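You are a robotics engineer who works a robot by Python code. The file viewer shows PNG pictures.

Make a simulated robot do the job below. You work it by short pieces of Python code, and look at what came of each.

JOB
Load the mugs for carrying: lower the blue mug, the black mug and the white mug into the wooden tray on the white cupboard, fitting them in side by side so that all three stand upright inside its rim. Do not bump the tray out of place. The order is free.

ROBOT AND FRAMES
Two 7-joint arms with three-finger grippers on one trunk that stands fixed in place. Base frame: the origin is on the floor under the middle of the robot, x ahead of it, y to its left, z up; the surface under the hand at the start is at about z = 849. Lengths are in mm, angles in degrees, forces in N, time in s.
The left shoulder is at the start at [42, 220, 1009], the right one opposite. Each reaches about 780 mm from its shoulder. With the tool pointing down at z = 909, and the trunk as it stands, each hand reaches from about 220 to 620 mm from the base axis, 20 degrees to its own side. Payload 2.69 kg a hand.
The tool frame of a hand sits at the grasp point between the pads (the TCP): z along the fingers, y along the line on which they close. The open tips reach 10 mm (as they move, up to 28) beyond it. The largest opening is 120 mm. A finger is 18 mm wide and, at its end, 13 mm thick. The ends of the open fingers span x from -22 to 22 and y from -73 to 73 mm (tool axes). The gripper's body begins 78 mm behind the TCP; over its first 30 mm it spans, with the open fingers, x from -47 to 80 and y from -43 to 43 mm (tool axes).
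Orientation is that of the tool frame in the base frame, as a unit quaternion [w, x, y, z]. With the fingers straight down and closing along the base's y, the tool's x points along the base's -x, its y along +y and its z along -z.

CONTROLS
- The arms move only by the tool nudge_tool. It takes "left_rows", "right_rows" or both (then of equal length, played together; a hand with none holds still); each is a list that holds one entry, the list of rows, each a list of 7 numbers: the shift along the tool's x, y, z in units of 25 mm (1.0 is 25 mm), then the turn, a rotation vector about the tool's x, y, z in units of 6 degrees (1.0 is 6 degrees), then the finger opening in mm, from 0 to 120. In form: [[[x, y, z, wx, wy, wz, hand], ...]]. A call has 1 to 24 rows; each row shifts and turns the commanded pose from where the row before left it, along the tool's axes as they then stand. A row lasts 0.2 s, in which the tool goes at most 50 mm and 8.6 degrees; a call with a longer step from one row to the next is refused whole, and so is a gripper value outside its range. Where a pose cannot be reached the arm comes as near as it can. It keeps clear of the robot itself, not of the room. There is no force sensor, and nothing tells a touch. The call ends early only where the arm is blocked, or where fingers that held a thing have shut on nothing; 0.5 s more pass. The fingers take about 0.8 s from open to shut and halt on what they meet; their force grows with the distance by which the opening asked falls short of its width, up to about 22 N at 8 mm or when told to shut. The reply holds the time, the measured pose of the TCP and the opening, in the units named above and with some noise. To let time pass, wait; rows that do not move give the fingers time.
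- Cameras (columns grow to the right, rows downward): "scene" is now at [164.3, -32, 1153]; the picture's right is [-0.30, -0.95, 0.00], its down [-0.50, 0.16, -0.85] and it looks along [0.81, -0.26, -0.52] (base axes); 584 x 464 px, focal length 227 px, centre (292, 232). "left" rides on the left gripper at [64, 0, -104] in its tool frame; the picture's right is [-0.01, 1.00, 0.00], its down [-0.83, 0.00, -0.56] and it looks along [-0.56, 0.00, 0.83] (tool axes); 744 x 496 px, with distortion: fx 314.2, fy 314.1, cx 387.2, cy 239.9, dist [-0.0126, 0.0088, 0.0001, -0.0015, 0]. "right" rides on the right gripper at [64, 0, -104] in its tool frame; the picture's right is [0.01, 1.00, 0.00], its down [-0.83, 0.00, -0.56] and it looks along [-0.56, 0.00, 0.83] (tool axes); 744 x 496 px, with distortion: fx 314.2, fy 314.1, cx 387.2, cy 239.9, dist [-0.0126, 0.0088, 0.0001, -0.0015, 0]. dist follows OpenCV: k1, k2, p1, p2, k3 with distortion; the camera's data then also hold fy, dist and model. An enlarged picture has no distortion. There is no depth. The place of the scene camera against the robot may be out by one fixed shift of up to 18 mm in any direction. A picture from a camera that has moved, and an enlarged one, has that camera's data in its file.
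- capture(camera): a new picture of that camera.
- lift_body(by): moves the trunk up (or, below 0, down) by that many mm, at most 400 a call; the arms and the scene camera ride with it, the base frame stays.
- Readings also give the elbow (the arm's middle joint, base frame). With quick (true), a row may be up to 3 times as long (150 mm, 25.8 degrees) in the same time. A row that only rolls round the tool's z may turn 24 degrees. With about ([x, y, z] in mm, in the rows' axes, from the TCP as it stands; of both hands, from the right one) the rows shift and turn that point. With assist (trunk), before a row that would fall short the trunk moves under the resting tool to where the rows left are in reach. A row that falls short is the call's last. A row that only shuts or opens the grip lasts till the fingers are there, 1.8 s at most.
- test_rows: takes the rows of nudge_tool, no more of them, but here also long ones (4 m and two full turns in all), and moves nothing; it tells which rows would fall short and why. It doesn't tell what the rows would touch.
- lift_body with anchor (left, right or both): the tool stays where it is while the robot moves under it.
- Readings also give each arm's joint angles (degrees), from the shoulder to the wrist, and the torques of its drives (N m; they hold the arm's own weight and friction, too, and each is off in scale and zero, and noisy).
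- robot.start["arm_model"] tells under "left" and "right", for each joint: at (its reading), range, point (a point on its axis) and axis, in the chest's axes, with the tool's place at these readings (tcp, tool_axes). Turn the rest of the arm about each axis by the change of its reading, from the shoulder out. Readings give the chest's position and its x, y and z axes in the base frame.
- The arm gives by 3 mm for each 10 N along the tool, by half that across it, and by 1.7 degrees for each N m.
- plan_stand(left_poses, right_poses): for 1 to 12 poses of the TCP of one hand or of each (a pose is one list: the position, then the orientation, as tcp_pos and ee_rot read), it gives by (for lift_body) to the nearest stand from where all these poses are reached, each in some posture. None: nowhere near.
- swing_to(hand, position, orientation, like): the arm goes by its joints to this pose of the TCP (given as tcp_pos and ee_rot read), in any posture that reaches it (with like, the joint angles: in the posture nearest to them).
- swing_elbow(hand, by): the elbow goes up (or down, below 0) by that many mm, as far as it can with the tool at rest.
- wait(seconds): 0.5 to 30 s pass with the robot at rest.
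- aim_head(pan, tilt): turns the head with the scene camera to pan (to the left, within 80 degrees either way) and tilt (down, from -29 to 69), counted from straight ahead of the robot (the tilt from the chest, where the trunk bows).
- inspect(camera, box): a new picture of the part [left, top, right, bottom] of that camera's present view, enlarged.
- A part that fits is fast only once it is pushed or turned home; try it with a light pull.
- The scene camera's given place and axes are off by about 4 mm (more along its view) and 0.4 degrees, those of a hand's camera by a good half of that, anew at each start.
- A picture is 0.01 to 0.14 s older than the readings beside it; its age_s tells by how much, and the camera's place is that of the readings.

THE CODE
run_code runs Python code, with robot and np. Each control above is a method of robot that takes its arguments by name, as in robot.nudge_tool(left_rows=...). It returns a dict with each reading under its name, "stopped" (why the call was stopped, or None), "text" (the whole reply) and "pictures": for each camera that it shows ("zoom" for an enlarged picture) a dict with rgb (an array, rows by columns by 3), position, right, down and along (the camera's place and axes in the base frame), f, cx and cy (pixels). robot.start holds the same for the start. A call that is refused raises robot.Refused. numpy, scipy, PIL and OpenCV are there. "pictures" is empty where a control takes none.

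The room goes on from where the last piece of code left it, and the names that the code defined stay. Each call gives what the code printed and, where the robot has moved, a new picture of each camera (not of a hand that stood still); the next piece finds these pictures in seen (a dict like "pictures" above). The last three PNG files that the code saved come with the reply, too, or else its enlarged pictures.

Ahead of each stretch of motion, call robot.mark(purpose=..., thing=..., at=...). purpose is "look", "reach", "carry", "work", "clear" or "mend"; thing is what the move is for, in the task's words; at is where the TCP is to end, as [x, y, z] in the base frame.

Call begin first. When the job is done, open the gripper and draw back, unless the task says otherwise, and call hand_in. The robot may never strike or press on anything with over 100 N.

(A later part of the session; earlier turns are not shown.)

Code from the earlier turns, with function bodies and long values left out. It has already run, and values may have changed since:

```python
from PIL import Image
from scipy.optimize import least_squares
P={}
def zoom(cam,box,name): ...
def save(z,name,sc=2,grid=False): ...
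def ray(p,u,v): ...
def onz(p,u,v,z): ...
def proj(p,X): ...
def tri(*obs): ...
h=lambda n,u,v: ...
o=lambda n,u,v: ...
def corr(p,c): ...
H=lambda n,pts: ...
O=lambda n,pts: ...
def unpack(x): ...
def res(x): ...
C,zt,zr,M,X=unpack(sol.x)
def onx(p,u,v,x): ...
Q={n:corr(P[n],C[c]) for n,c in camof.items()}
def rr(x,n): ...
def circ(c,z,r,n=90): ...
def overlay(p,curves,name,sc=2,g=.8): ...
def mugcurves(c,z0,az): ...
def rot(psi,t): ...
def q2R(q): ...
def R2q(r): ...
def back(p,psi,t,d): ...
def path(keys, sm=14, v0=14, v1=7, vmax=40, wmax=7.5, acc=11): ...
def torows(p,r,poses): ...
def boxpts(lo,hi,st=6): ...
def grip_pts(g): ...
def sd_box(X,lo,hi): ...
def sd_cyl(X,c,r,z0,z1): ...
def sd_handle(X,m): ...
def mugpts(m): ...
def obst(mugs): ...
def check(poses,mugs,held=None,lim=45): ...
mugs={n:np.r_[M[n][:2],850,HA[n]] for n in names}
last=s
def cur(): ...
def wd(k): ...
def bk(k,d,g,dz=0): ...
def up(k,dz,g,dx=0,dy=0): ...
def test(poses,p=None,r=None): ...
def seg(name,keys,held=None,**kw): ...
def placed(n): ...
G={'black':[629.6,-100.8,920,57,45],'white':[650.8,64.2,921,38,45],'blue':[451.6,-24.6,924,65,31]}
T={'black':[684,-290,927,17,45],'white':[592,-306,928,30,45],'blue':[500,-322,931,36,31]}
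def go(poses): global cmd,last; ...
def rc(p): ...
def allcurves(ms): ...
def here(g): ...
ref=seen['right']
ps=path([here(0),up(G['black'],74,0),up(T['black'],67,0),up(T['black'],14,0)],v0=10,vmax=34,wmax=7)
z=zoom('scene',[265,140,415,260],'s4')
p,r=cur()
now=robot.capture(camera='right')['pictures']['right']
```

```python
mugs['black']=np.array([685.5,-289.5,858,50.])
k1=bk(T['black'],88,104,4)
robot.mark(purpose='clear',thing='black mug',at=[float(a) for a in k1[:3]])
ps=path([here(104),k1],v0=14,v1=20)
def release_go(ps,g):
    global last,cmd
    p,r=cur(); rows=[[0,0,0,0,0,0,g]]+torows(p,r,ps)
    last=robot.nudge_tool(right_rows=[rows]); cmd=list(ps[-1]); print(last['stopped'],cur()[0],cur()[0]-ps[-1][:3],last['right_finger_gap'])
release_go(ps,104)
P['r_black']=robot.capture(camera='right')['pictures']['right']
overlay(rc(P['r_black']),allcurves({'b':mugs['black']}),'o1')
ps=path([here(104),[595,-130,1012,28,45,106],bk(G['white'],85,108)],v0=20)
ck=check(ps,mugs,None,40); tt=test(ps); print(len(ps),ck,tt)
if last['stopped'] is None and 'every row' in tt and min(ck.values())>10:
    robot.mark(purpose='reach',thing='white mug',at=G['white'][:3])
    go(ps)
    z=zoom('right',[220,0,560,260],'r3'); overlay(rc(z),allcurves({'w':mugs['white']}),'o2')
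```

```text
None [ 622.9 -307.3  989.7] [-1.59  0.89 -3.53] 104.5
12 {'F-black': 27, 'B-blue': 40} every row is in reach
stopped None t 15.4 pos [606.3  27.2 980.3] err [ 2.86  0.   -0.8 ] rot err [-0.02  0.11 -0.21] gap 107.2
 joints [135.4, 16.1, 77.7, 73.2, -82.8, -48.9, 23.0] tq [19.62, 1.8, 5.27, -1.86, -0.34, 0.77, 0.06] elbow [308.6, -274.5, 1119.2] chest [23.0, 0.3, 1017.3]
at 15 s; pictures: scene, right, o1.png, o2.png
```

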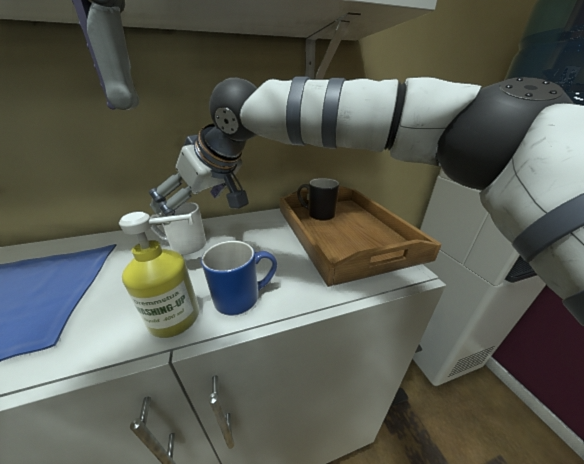

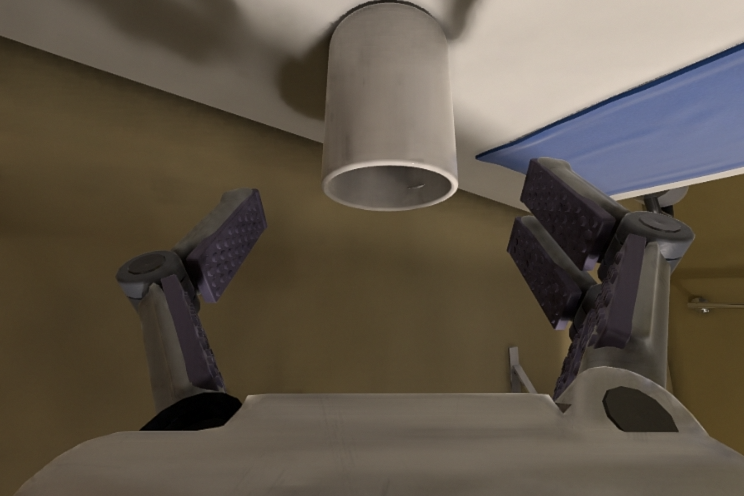

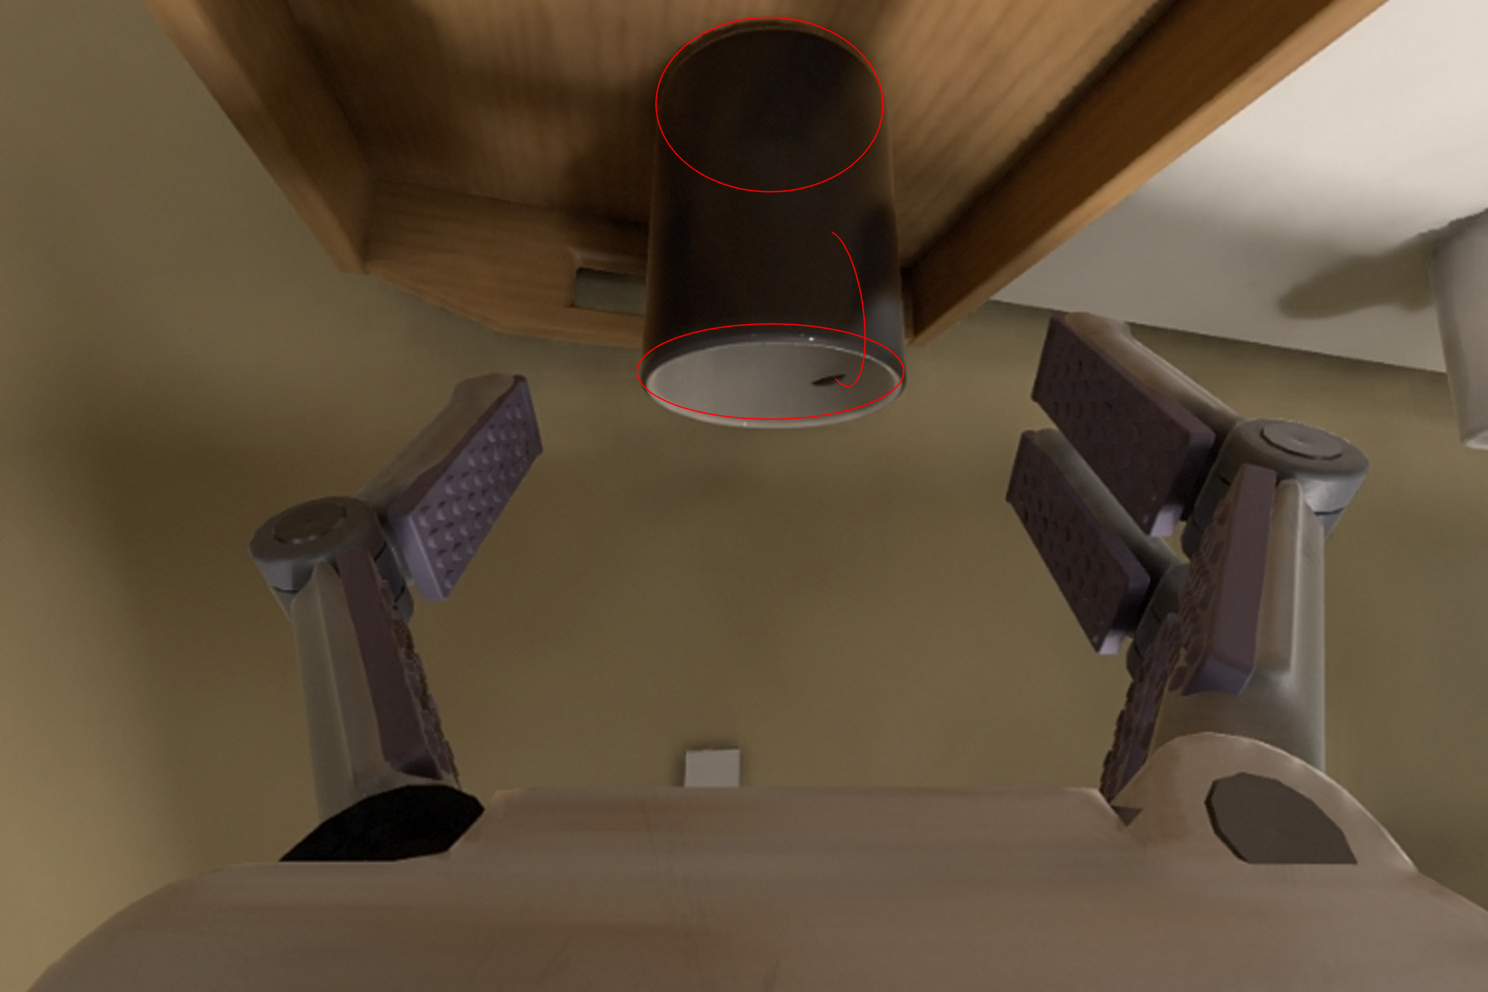

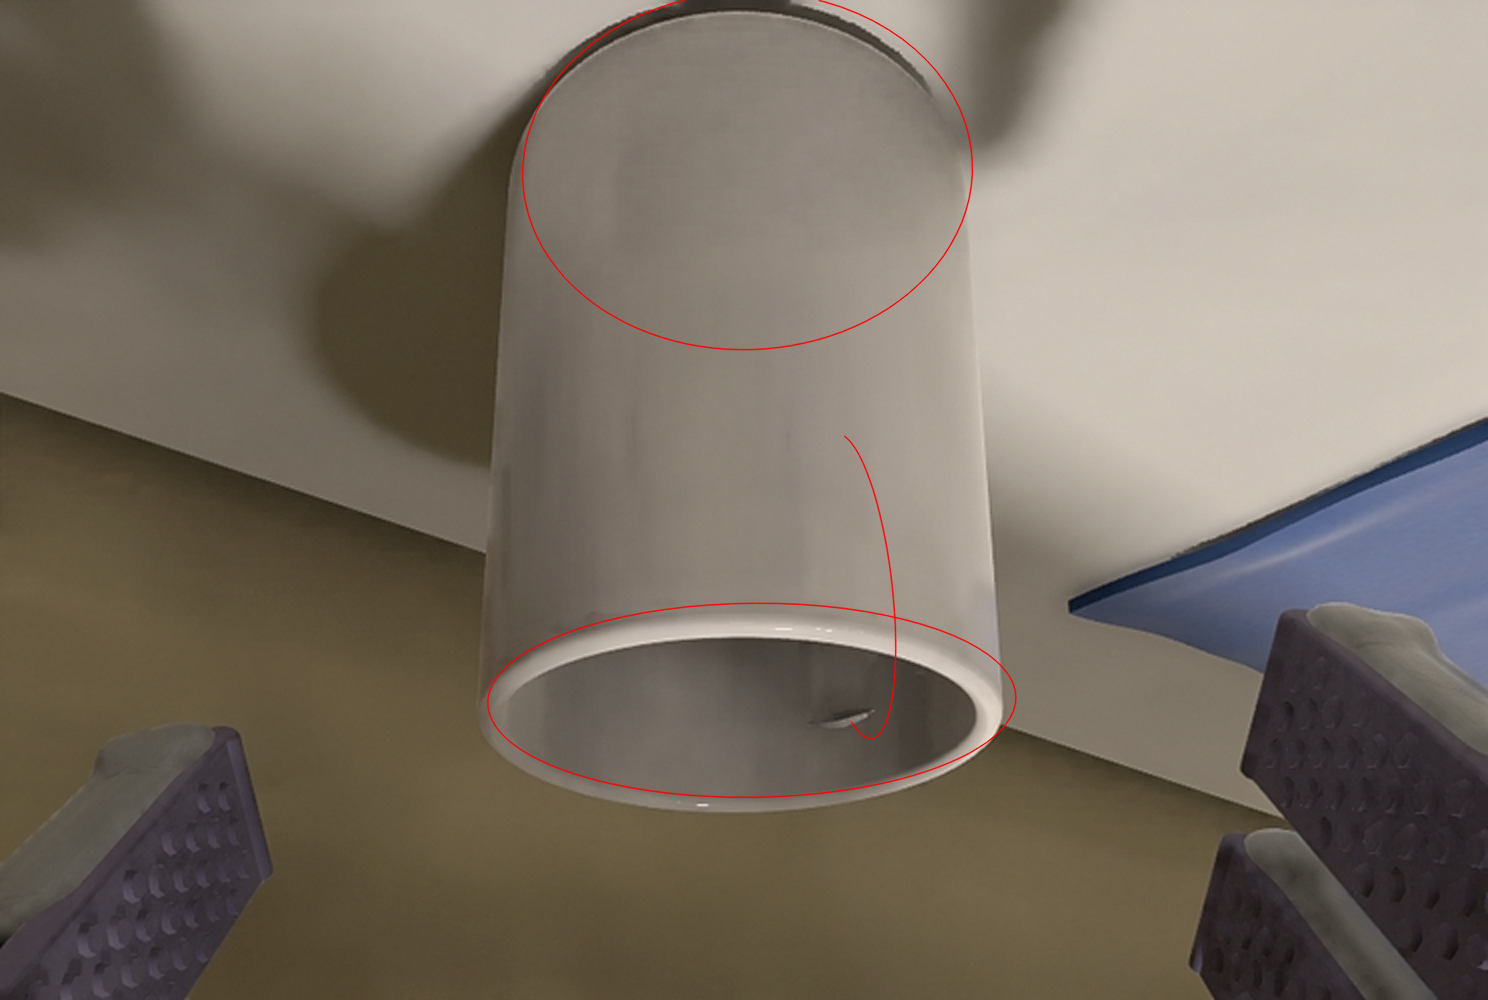

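```python
def avgcap(n=10):
    cs=[robot.capture(camera='right') for i in range(n)]
    p=dict(cs[-1]['pictures']['right'])
    for k in('position','right','down','along'): p[k]=np.mean([c['pictures']['right'][k] for c in cs],0)
    print(list(cs[0].keys())[:8],np.std([c['pictures']['right']['position'] for c in cs],0))
    return p,cs
pa,cs=avgcap()
print(pa['position'],P['r3']['position'],last['pictures'].get('right',{}).get('position'))
if 'right_tcp_pos' in cs[0]: print(np.mean([c['right_tcp_pos'] for c in cs],0),np.std([c['right_tcp_pos'] for c in cs],0))
z=dict(P['r3']); 
for k in('position','right','down','along'): z[k]=pa[k]
z=rc(z)
def fitmug(z,rimp,basep,x0):
    def rs(x):
        r=[]
        for u,v in rimp:
            o_,d=ray(z,u/2-.25,v/2-.25); r.append(np.linalg.norm(np.cross(circ(x,x[2]+94,37.7,3000)-o_,d),axis=1).min()-2)
        for u,v in basep: r.append(np.linalg.norm(onz(z,u/2-.25,v/2-.25,x[2]+2)[:2]-x[:2])-37.3)
        return r
    f_=least_squares(rs,x0,diff_step=1e-4); return f_.x,f_.fun
print(fitmug(z,[(480,715),(1002,712),(740,812),(600,795),(900,787),(520,762),(975,750)],[(745,12),(650,26),(570,75),(850,32),(920,85)],[653,64,851]))
```

```text
['stopped', 'text', 'taken', 'pictures'] [0. 0. 0.]
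[ 513.4  -46.9 1009.3] [ 513.4  -46.9 1009.3] None
(array([654.  ,  64.81, 849.95]), array([ 0.26,  0.17,  0.56,  0.07, -0.18, -0.34, -0.33, -0.11,  0.03, -0.22,  0.28, -0.08]))
at 15 s; pictures: none, as the robot has not moved
```

```python
G['white'][:2]=[653.3,64.6]
ps=path([here(107),bk(G['white'],0,102)])
ps=np.r_[ps,[up(G['white'],0,0)]]
tt=test(ps); print(check(ps,mugs),tt)
if 'every row' in tt: go(ps)
z=zoom('scene',[120,150,290,280],'s3'); save(z,'s3')
```

```text
{'F-white': -38, 'F-white_h': -5, 'B-blue': 22, 'B-white': 32, 'B-spout': 41} every row is in reach
stopped None t 17.9 pos [652.4  65.2 920.9] err [-0.9  0.6 -0.1] rot err [-0.03 -0.28  0.08] gap 77.7
 joints [125.9, 3.5, 76.6, 52.4, -80.6, -44.5, 12.7] tq [21.49, 1.32, 4.26, -1.78, -0.11, 0.75, 0.05] elbow [326.2, -211.6, 1071.9] chest [23.0, 0.3, 1017.3]
at 18 s; pictures: scene, right, s3.png
```

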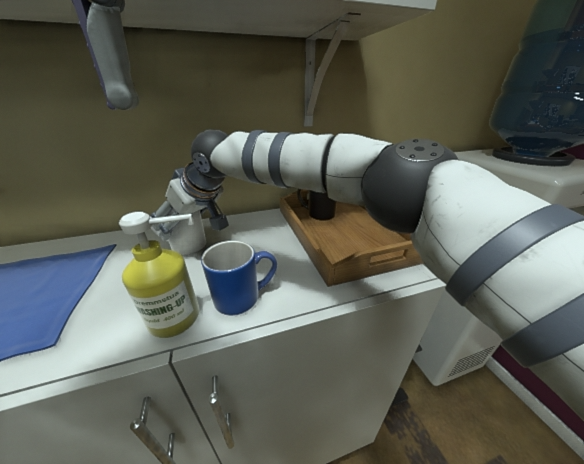

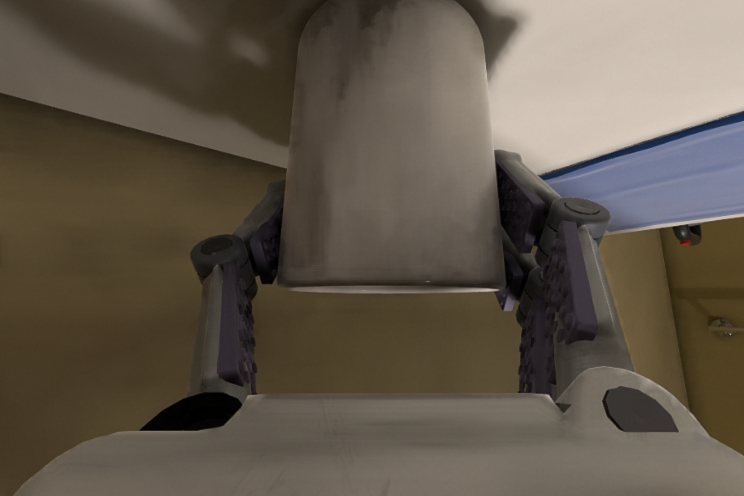

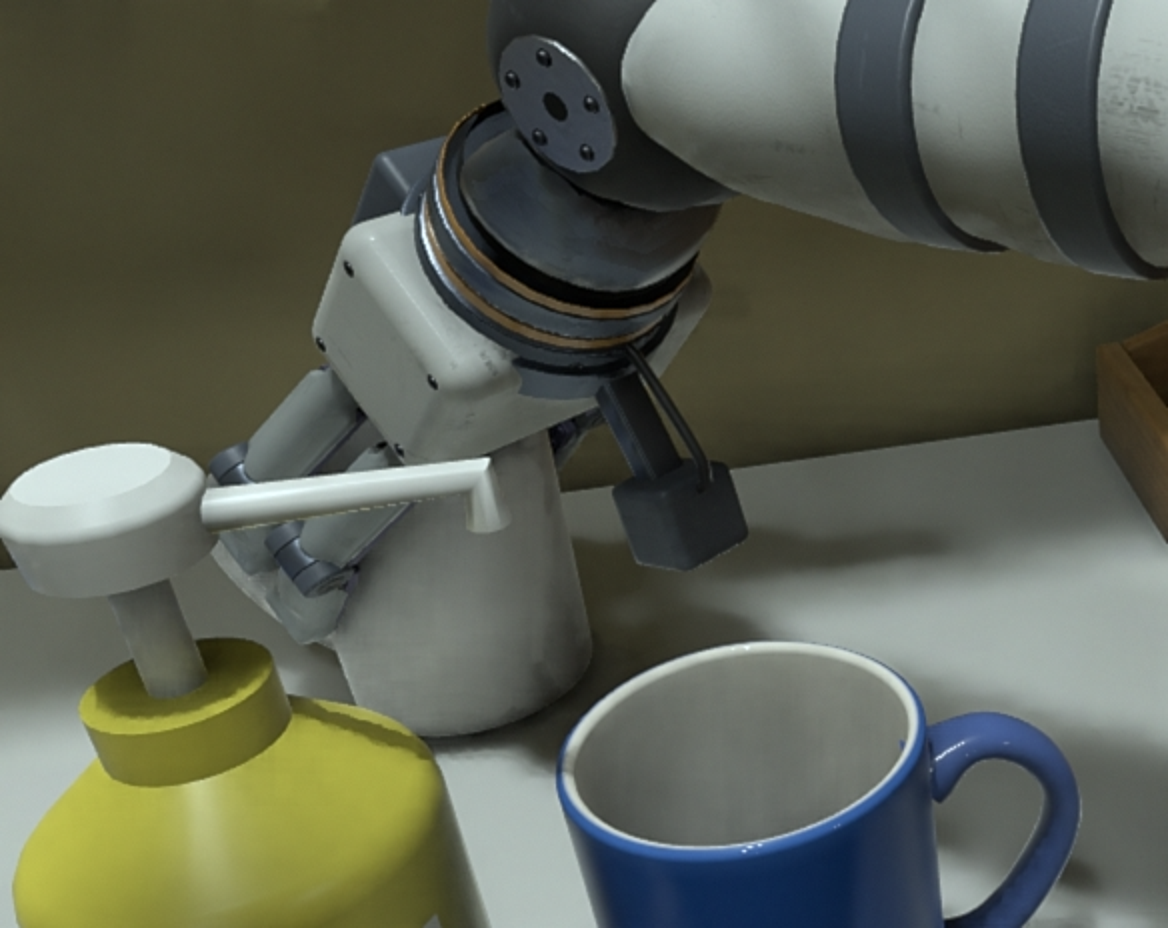

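```python
ref=seen['right']; T['white']=[593,-306,929,30,45]
mugs['black'][:2]=[686.5,-288.5]
ps=path([here(0),up(G['white'],36,0,-4,-4),[612,-85,996,34,45,0],[586,-200,996,32,45,0],up(T['white'],66,0,-5),up(T['white'],12,0)],v0=10,vmax=36,wmax=7)
ck=check(ps,{k:v for k,v in mugs.items() if k!='white'},(71,27),35); tt=test(ps); print(len(ps),ck,tt)
if 'every row' in tt and min(ck.values())>=12:
    robot.mark(purpose='carry',thing='white mug',at=T['white'][:3])
    go(ps)
    z=zoom('scene',[265,140,445,290],'s4'); p,r=cur()
    overlay(corr(z,C['s']),mugcurves(p[:2],p[2]-71,57),'o1')
```

```text
17 {'M-black': 15, 'F-black': 27, 'B-blue': 28, 'M-trayL': 31} every row is in reach
stopped None t 21.7 pos [ 592.2 -306.7  941.3] err [-0.8 -0.7  0.3] rot err [ 0.2   0.26 -0.03] gap 77.7
 joints [132.7, 60.3, 77.2, 83.1, -73.4, -52.2, -9.7] tq [18.93, -2.33, 7.08, -1.03, 0.55, 0.97, 0.02] elbow [199.0, -463.6, 1060.2] chest [23.2, 0.2, 1017.1]
at 22 s; pictures: scene, right, o1.png
```

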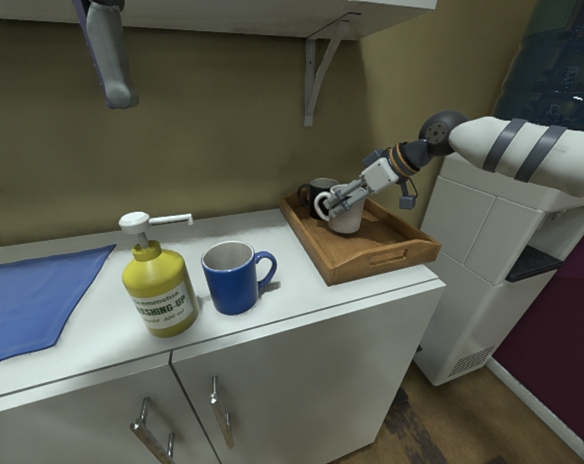

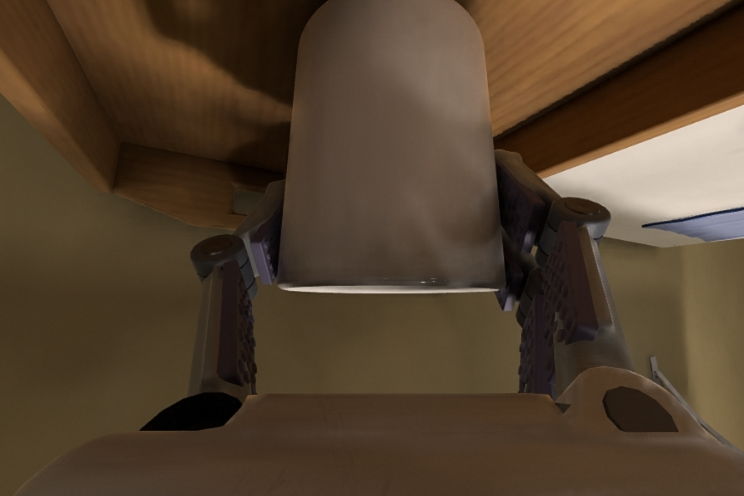

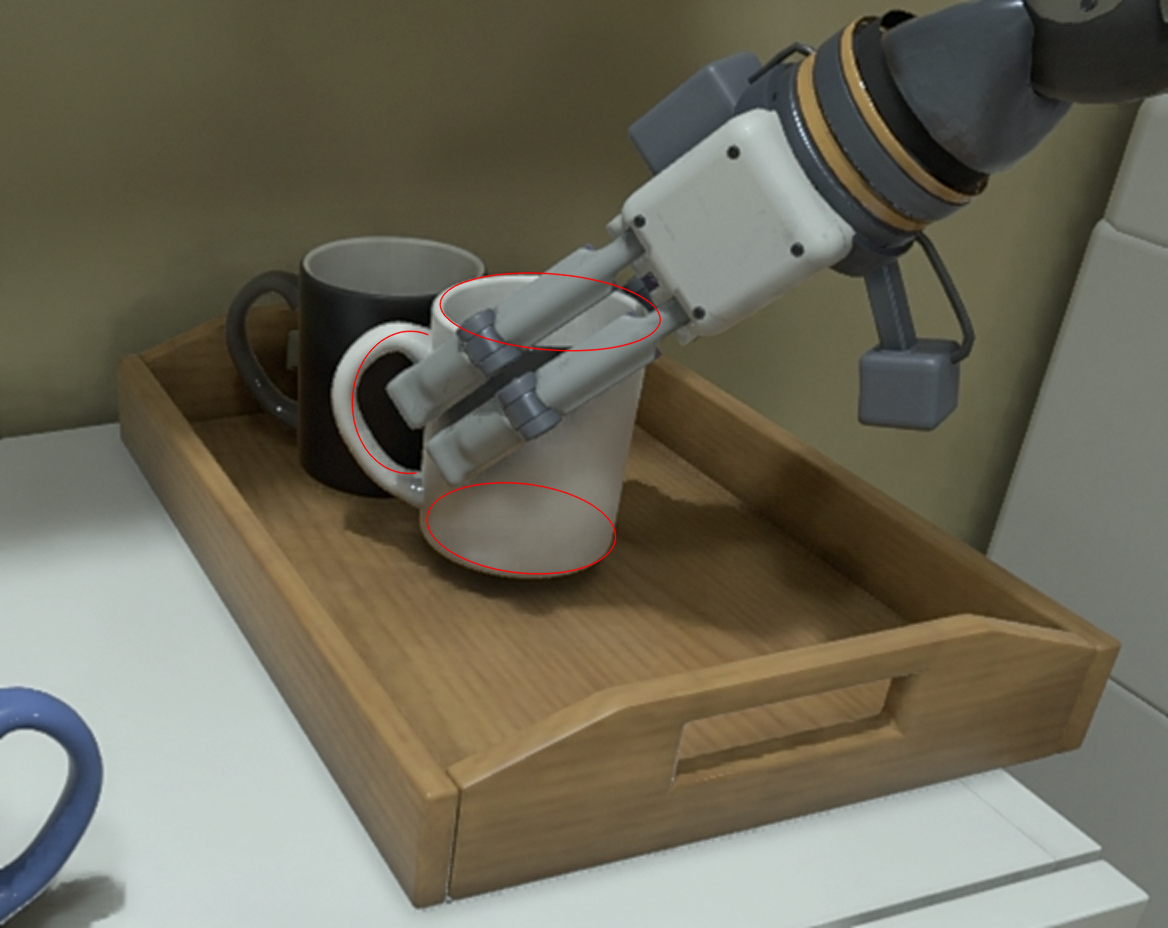

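```python
go(np.array([up(T['white'],d,0) for d in(7,3,1,0)]))
zoom('scene',[300,170,390,245],'s5');
```

```text
stopped None t 22.6 pos [ 593.5 -306.4  931. ] err [ 0.5 -0.4  2. ] rot err [-0.06 -0.18 -0.06] gap 77.7
 joints [131.8, 60.8, 76.4, 84.0, -74.1, -50.1, -9.6] tq [16.16, -2.77, 5.99, -0.75, 0.16, 0.97, 0.04] elbow [202.8, -461.3, 1059.4] chest [23.0, 0.3, 1017.2]
at 23 s; pictures: scene, right, 075_zoom.png
```

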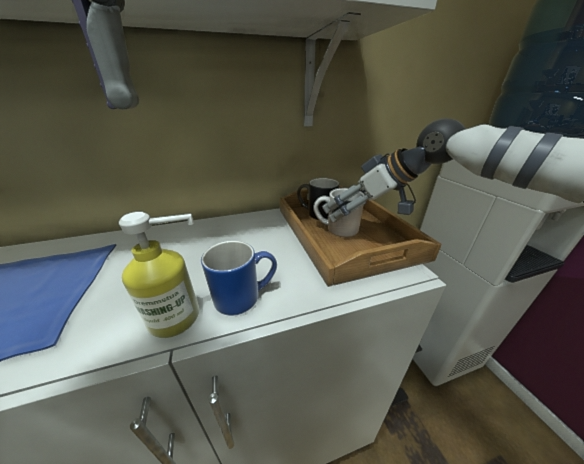

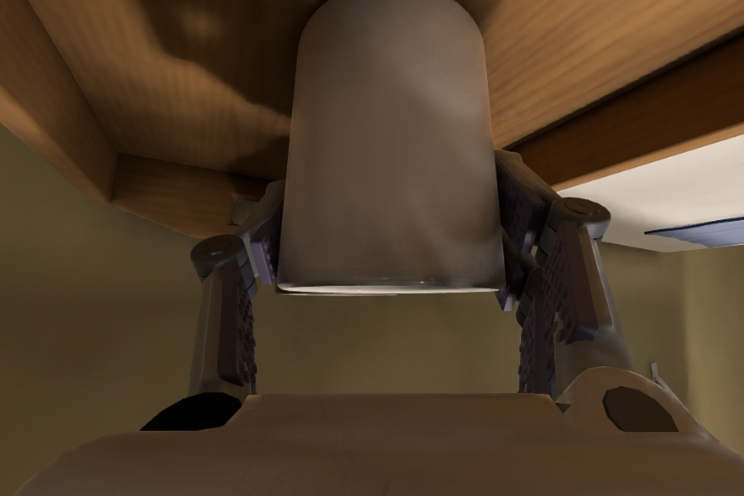

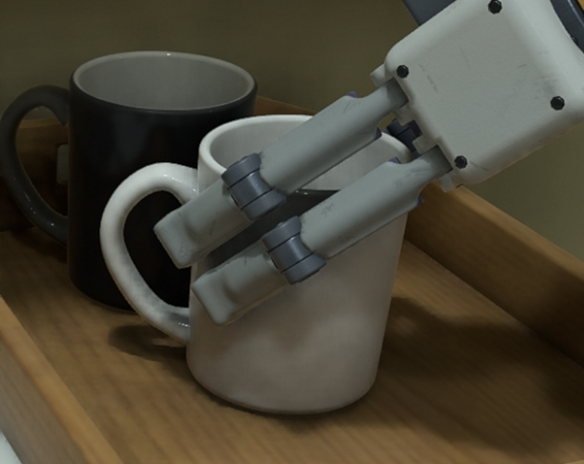

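```python
mugs['white']=np.array([593.5,-305.5,858,57.])
G['blue']=[451.6,-24.6,924,65,32]
k1=bk(T['white'],85,104,6)
ps=path([here(104),k1],v0=14,v1=20); print(check(ps,mugs,None,35))
robot.mark(purpose='clear',thing='white mug',at=[float(a) for a in k1[:3]])
release_go(ps,104)
P['r_white']=robot.capture(camera='right')['pictures']['right']
overlay(rc(P['r_white']),allcurves({k:mugs[k] for k in('black','white')}),'o1')
ps=path([here(104),[480,-240,1012,45,39,104],bk(G['blue'],80,104)],v0=20)
ck=check(ps,mugs,None,60); tt=test(ps); print(len(ps),ck,tt)
if last['stopped'] is None and 'every row' in tt and min(ck.values())>15:
    robot.mark(purpose='reach',thing='blue mug',at=G['blue'][:3])
    go(ps)
    z=zoom('right',[200,0,580,320],'r3'); overlay(rc(z),allcurves({'w':mugs['blue']})+[np.array([[441,11,1022],[442,72,1022.]])],'o2')
```

```text
{'F-white': 11, 'F-white_h': 29, 'B-trayN': 32}
None [ 540.1 -334.6  992.4] [-0.85  1.45 -2.7 ] 104.5
11 {'F-white': 32, 'F-blue': 39, 'F-blue_h': 41, 'F-spout': 48} every row is in reach
stopped None t 27.7 pos [434.5 -64.3 992.9] err [ 0.82 -1.28  1.06] rot err [-0.07  0.32 -0.05] gap 104.5
 joints [142.3, 42.0, 85.2, 104.5, -63.3, -67.5, -1.3] tq [15.06, -1.29, 5.3, -2.52, 0.3, 0.64, -0.02] elbow [245.3, -391.7, 1123.7] chest [22.7, 0.2, 1016.8]
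at 28 s; pictures: scene, right, o1.png, o2.png
```

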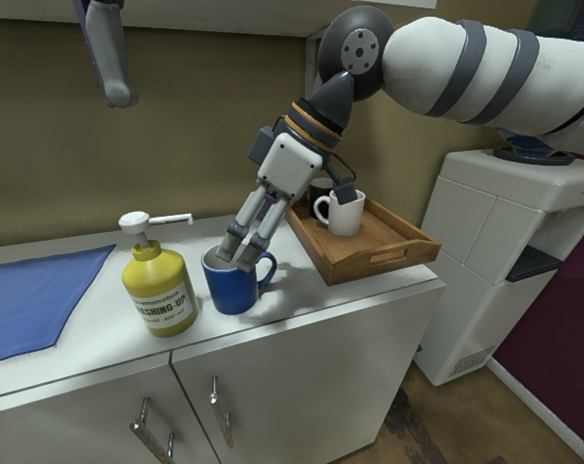

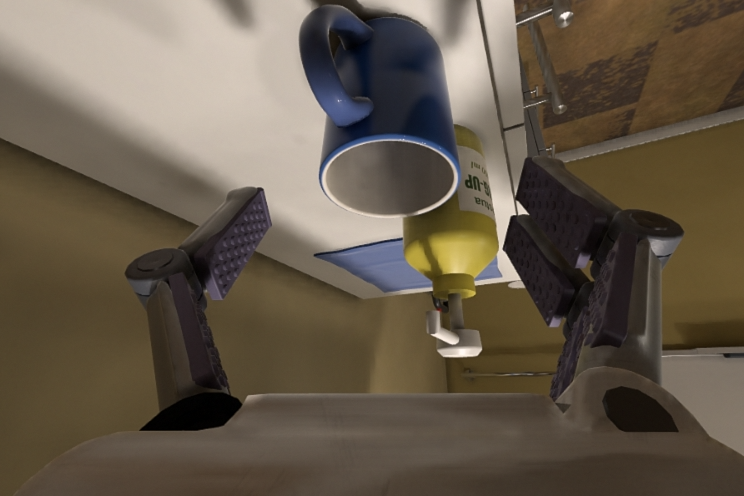

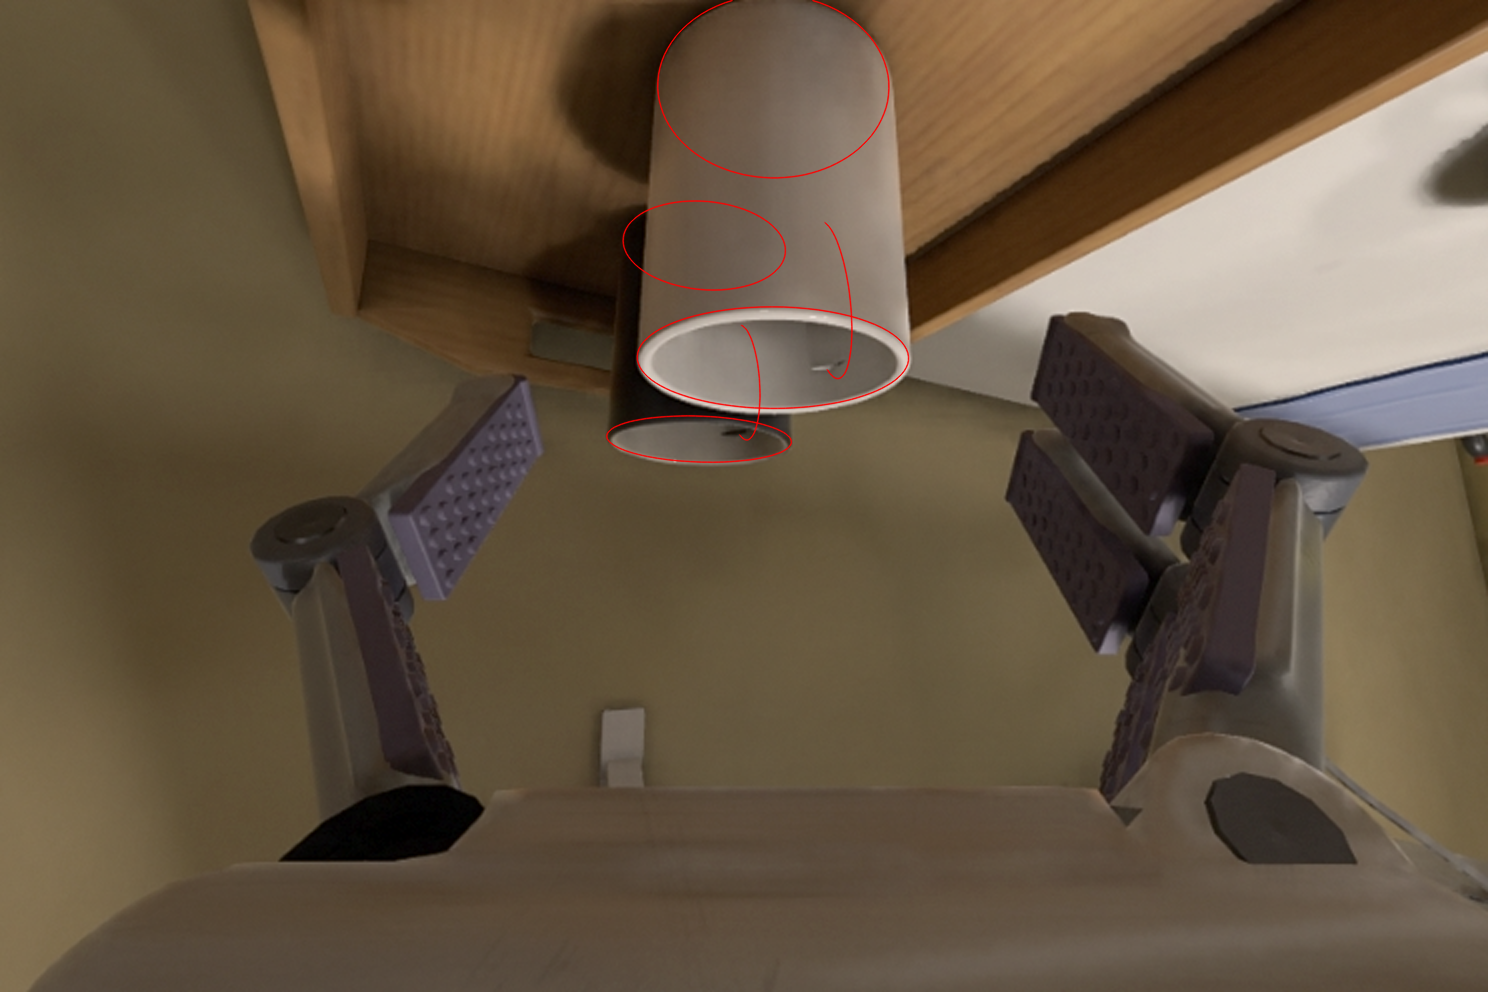

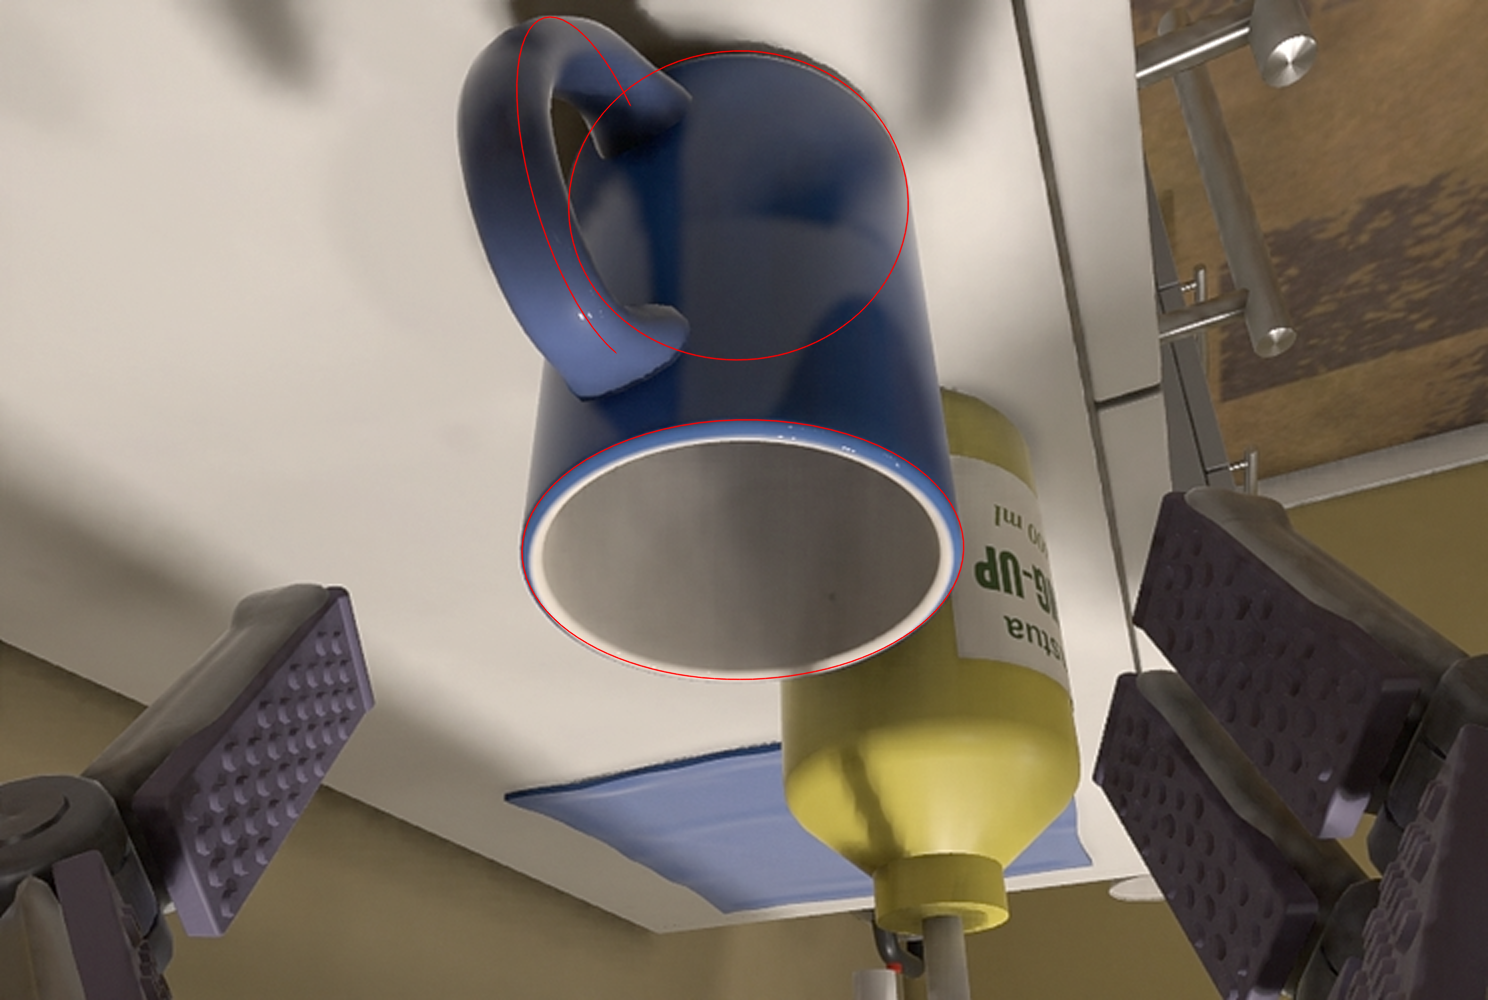

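```python
sp=tri((rc(seen['right']),430,333),(Q['z1'],268,125),(Q['z3'],330,248)); print(sp)
ps=path([here(104),bk(G['blue'],0,100)],vmax=24)
ck=check(ps,mugs); ps=np.r_[ps,[up(G['blue'],0,0)]]
tt=test(ps); print(ck,tt)
if 'every row' in tt and sp[0][1]>4 and min(ck.values())>=8: go(ps)
z=zoom('scene',[110,130,340,330],'s3'); save(z,'s3')
```

```text
(array([ 443. ,   11.1, 1021.7]), [1.7, 0.6, 1.3])
{'F-blue': 10, 'F-bottle': 16, 'B-spout': 24, 'F-blue_h': 25, 'B-blue_h': 30, 'B-blue': 40} every row is in reach
stopped None t 30.6 pos [453.2 -25.9 924. ] err [ 1.6 -1.3  0. ] rot err [ 0.06 -0.02 -0.17] gap 76.6
 joints [135.4, 35.9, 80.0, 105.3, -72.2, -57.2, 3.0] tq [16.11, -0.02, 5.46, -1.85, 0.03, 0.56, 0.0] elbow [275.9, -368.6, 1107.7] chest [22.9, 0.2, 1017.1]
at 31 s; pictures: scene, right, s3.png
```

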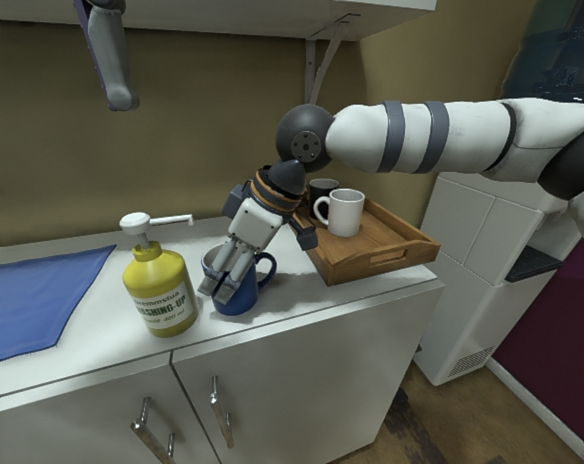

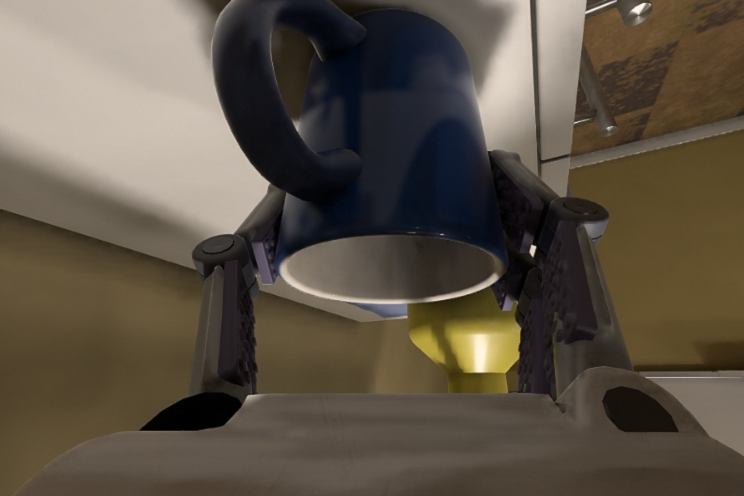

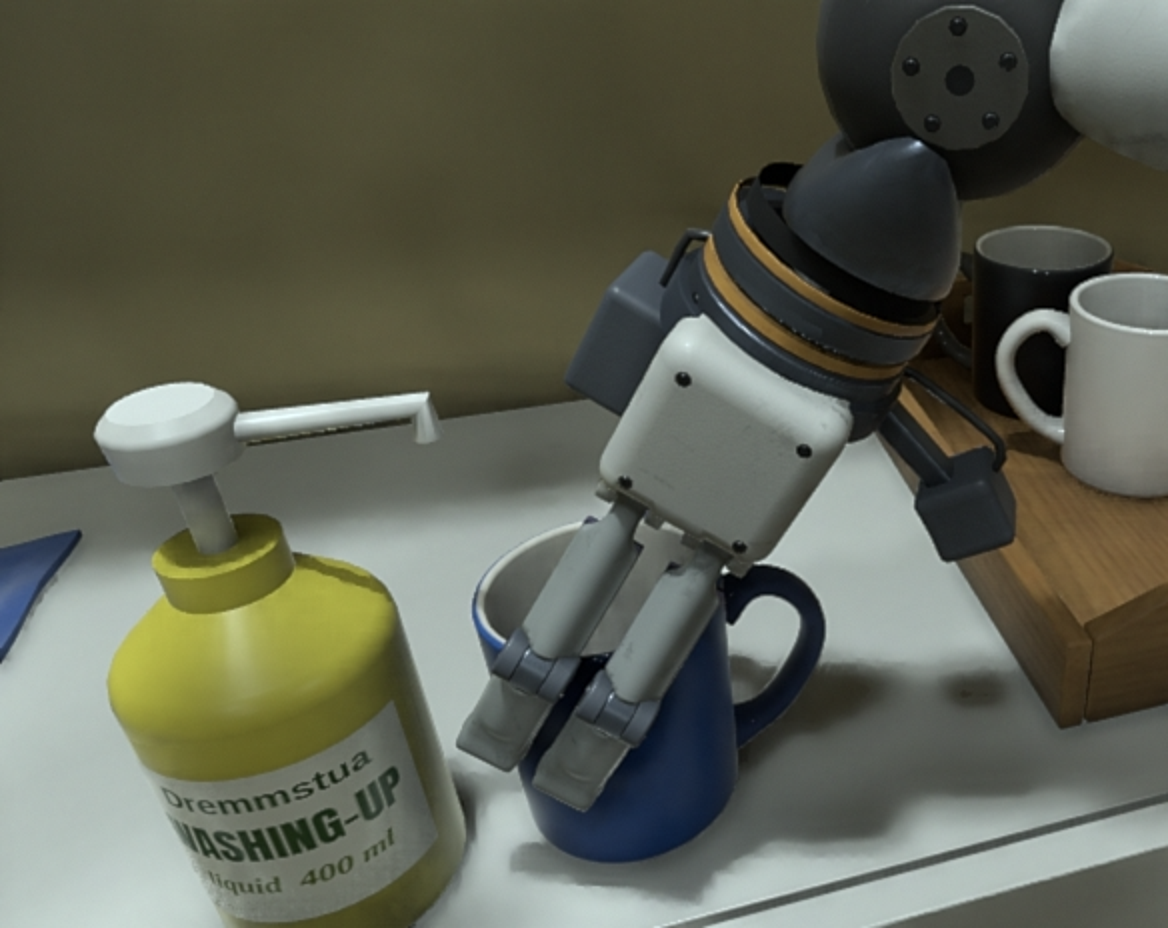

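```python
ref=seen['right']; T['blue']=[501,-321,932.5,37,32]
ps=path([here(0),[453,-29,940,65,32,0],[462,-66,990,63,32,0],[486,-135,1003,56,32,0],up(T['blue'],70,0,-3),up(T['blue'],12,0)],v0=10,vmax=34,wmax=7)
ck=check(ps,{k:v for k,v in mugs.items() if k!='blue'},(74,-152),40); tt=test(ps); print(len(ps),ck,tt); print(ps[:5])
if 'every row' in tt and min(ck.values())>=11:
    robot.mark(purpose='carry',thing='blue mug',at=T['blue'][:3])
    go(ps)
    z=zoom('scene',[275,140,465,295],'s4'); p,r=cur()
    overlay(corr(z,C['s']),mugcurves(p[:2],p[2]-74,37-152),'o1')
```

```text
15 {'M-white': 14, 'M-trayN': 16, 'F-bottle': 17, 'F-trayN': 20, 'F-white': 23, 'M-bottle': 24, 'B-spout': 27, 'M-spout': 27, 'M-trayR': 28, 'F-spout': 33, 'M-trayL': 35} every row is in reach
[[ 453.57  -29.32  934.34   64.9    32.      0.  ]
 [ 455.49  -39.03  952.95   64.45   32.      0.  ]
 [ 459.97  -57.29  977.18   63.43   32.      0.  ]
 [ 468.31  -84.05  993.03   61.15   32.      0.  ]
 [ 478.78 -114.52  999.08   58.08   32.      0.  ]]
stopped None t 34.1 pos [ 501.1 -319.8  944.7] err [0.1 1.2 0.2] rot err [-0.05  0.13  0.26] gap 76.6
 joints [142.9, 68.0, 74.3, 94.4, -71.5, -70.9, -11.5] tq [14.65, -4.78, 6.32, -1.41, 0.41, 0.78, 0.0] elbow [162.4, -479.7, 1069.4] chest [22.6, -0.4, 1015.0]
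at 34 s; pictures: scene, right, o1.png
```

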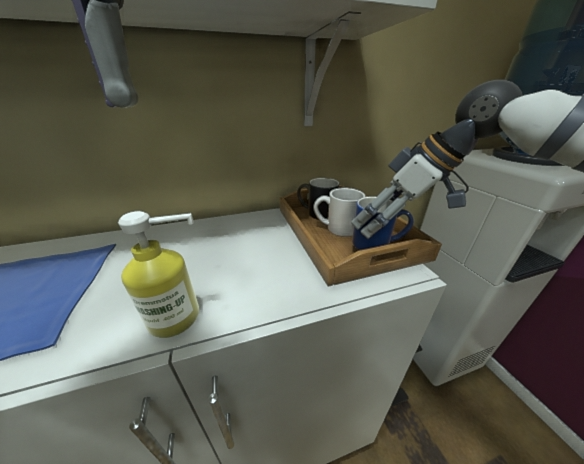

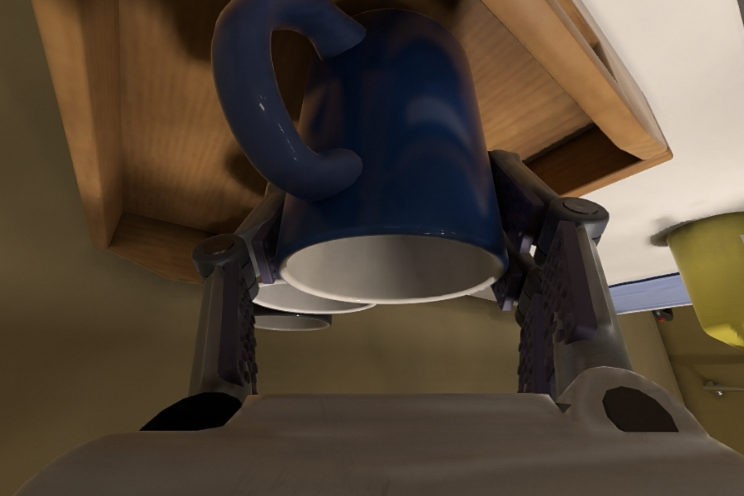

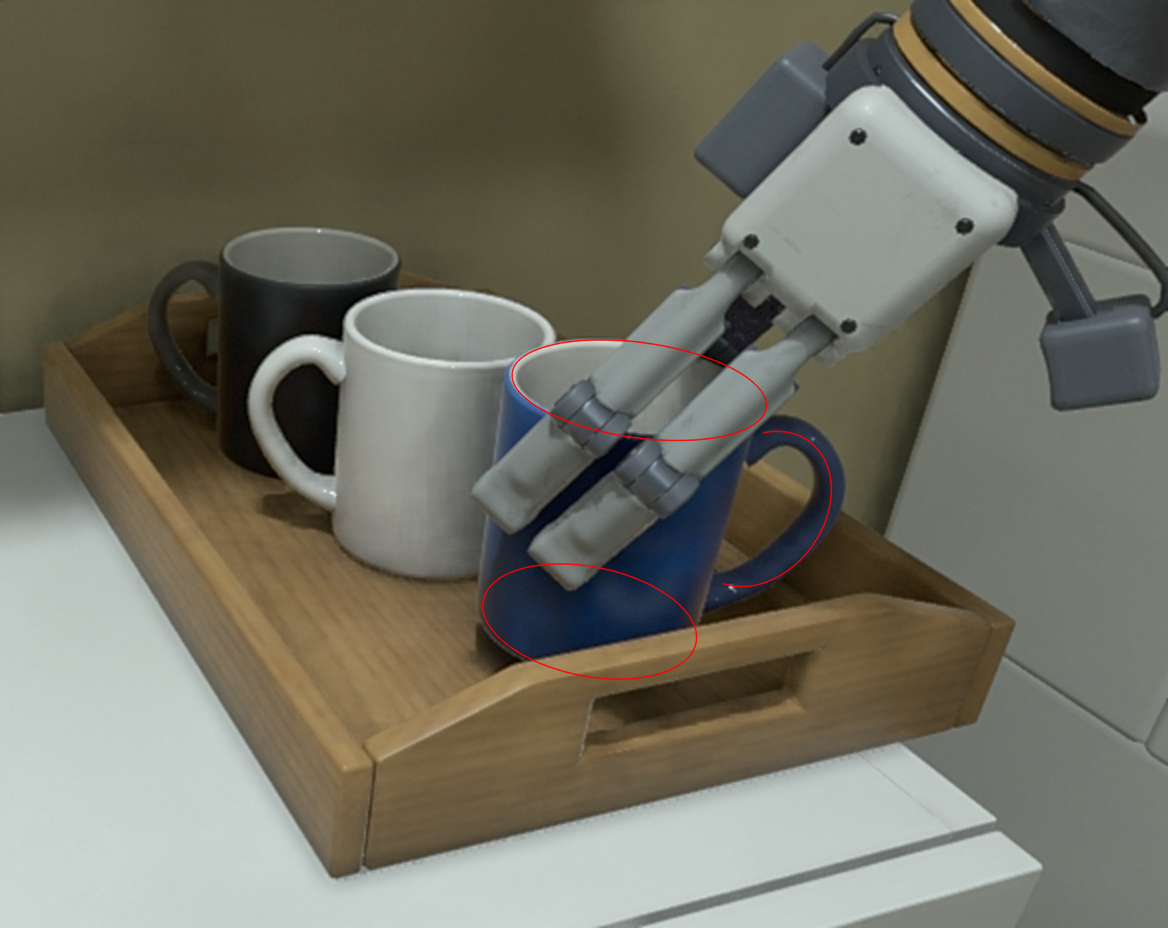

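```python
T['blue'][:2]=[501,-320]
go(np.array([up(T['blue'],d,0) for d in(7,3,1,-.3)]))
zoom('scene',[335,180,445,285],'s5');
mugs['blue']=np.array([501,-320,858,-115.])
out=path([here(100),up(T['blue'],55,100,-10,-8),[440,-350,1075,30,28,120]],v0=14)
print(check(out,mugs,None,35),test(out))
```

```text
stopped None t 35.2 pos [ 501.3 -320.5  932.9] err [ 0.3 -0.5  0.7] rot err [-0.05  0.13  0.26] gap 76.6
 joints [139.1, 68.9, 77.1, 95.4, -73.2, -70.2, -11.3] tq [14.38, -4.52, 6.19, -1.0, 0.31, 0.81, 0.05] elbow [161.0, -480.9, 1062.5] chest [22.4, -0.4, 1015.3]
{'F-blue': 9, 'F-trayN': 13, 'F-blue_h': 28, 'F-white': 28} every row is in reach
at 35 s; pictures: scene, right, 092_zoom.png
```

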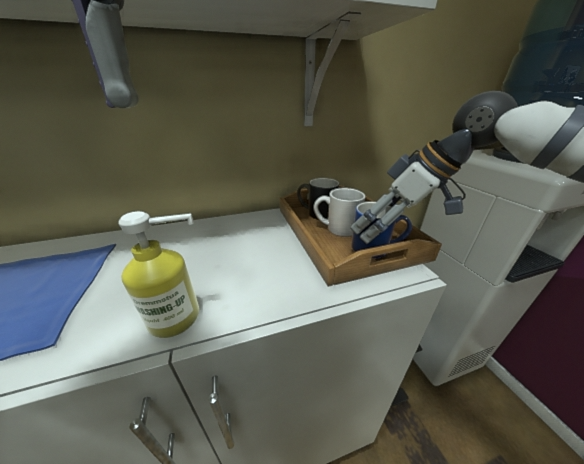

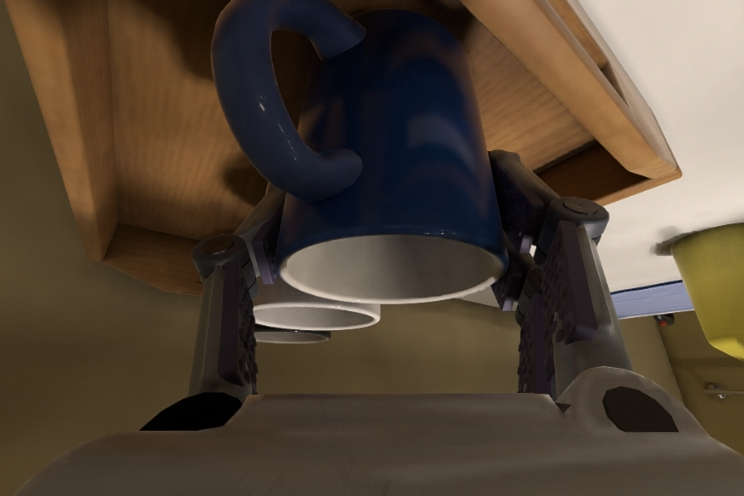

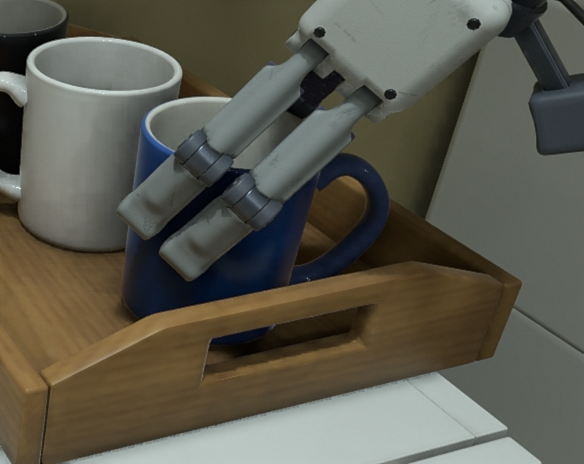

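```python
p,r=cur()
go(np.array([[p[0],p[1],p[2]-2,37,32,0]]))
```

```text
stopped None t 35.6 pos [ 501.  -320.3  932.9] err [-0.3  0.2  2. ] rot err [-0.21 -0.13 -0.2 ] gap 76.6
 joints [139.2, 69.1, 77.0, 96.0, -73.8, -69.9, -10.3] tq [11.31, -3.81, 4.42, 0.04, 0.86, 0.28, 0.03] elbow [160.8, -481.8, 1062.2] chest [22.2, -0.3, 1015.4]
at 36 s; pictures: scene
```

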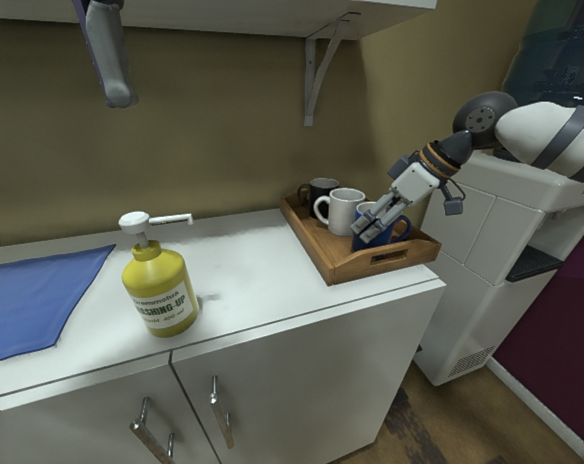

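```python
out=path([here(99),up(T['blue'],58,99,-10,-8),[430,-335,1080,30,28,120]],v0=14)
ck=check(out,mugs,None,35); tt=test(out); print(ck,tt)
if 'every row' in tt:
    robot.mark(purpose='clear',thing='blue mug',at=[430,-335,1080])
    release_go(out,99)
def rect(z): return np.array([[429,-186.3,z],[429,-433.2,z],[765.5,-432,z],[765.2,-185,z],[429,-186.3,z]])
z=zoom('scene',[265,160,455,310],'sf'); overlay(corr(z,C['s']),[rect(892.7),rect(850.5)[:2]],'o1')
rf=robot.capture(camera='right')['pictures']['right']; overlay(rc(rf),allcurves(mugs)+[rect(892.7)],'o2')
lf=robot.capture(camera='left')['pictures']['left']
Image.fromarray(np.concatenate([P['l']['rgb'],lf['rgb']],0)).save('cmp.png')
```

```text
{'F-blue': 9, 'F-trayN': 13, 'F-blue_h': 27, 'F-white': 28} every row is in reach
None [ 429.5 -334.2 1077.1] [-0.5  0.8 -2.9] 119.4
at 38 s; pictures: scene, right, o1.png, o2.png, cmp.png
```

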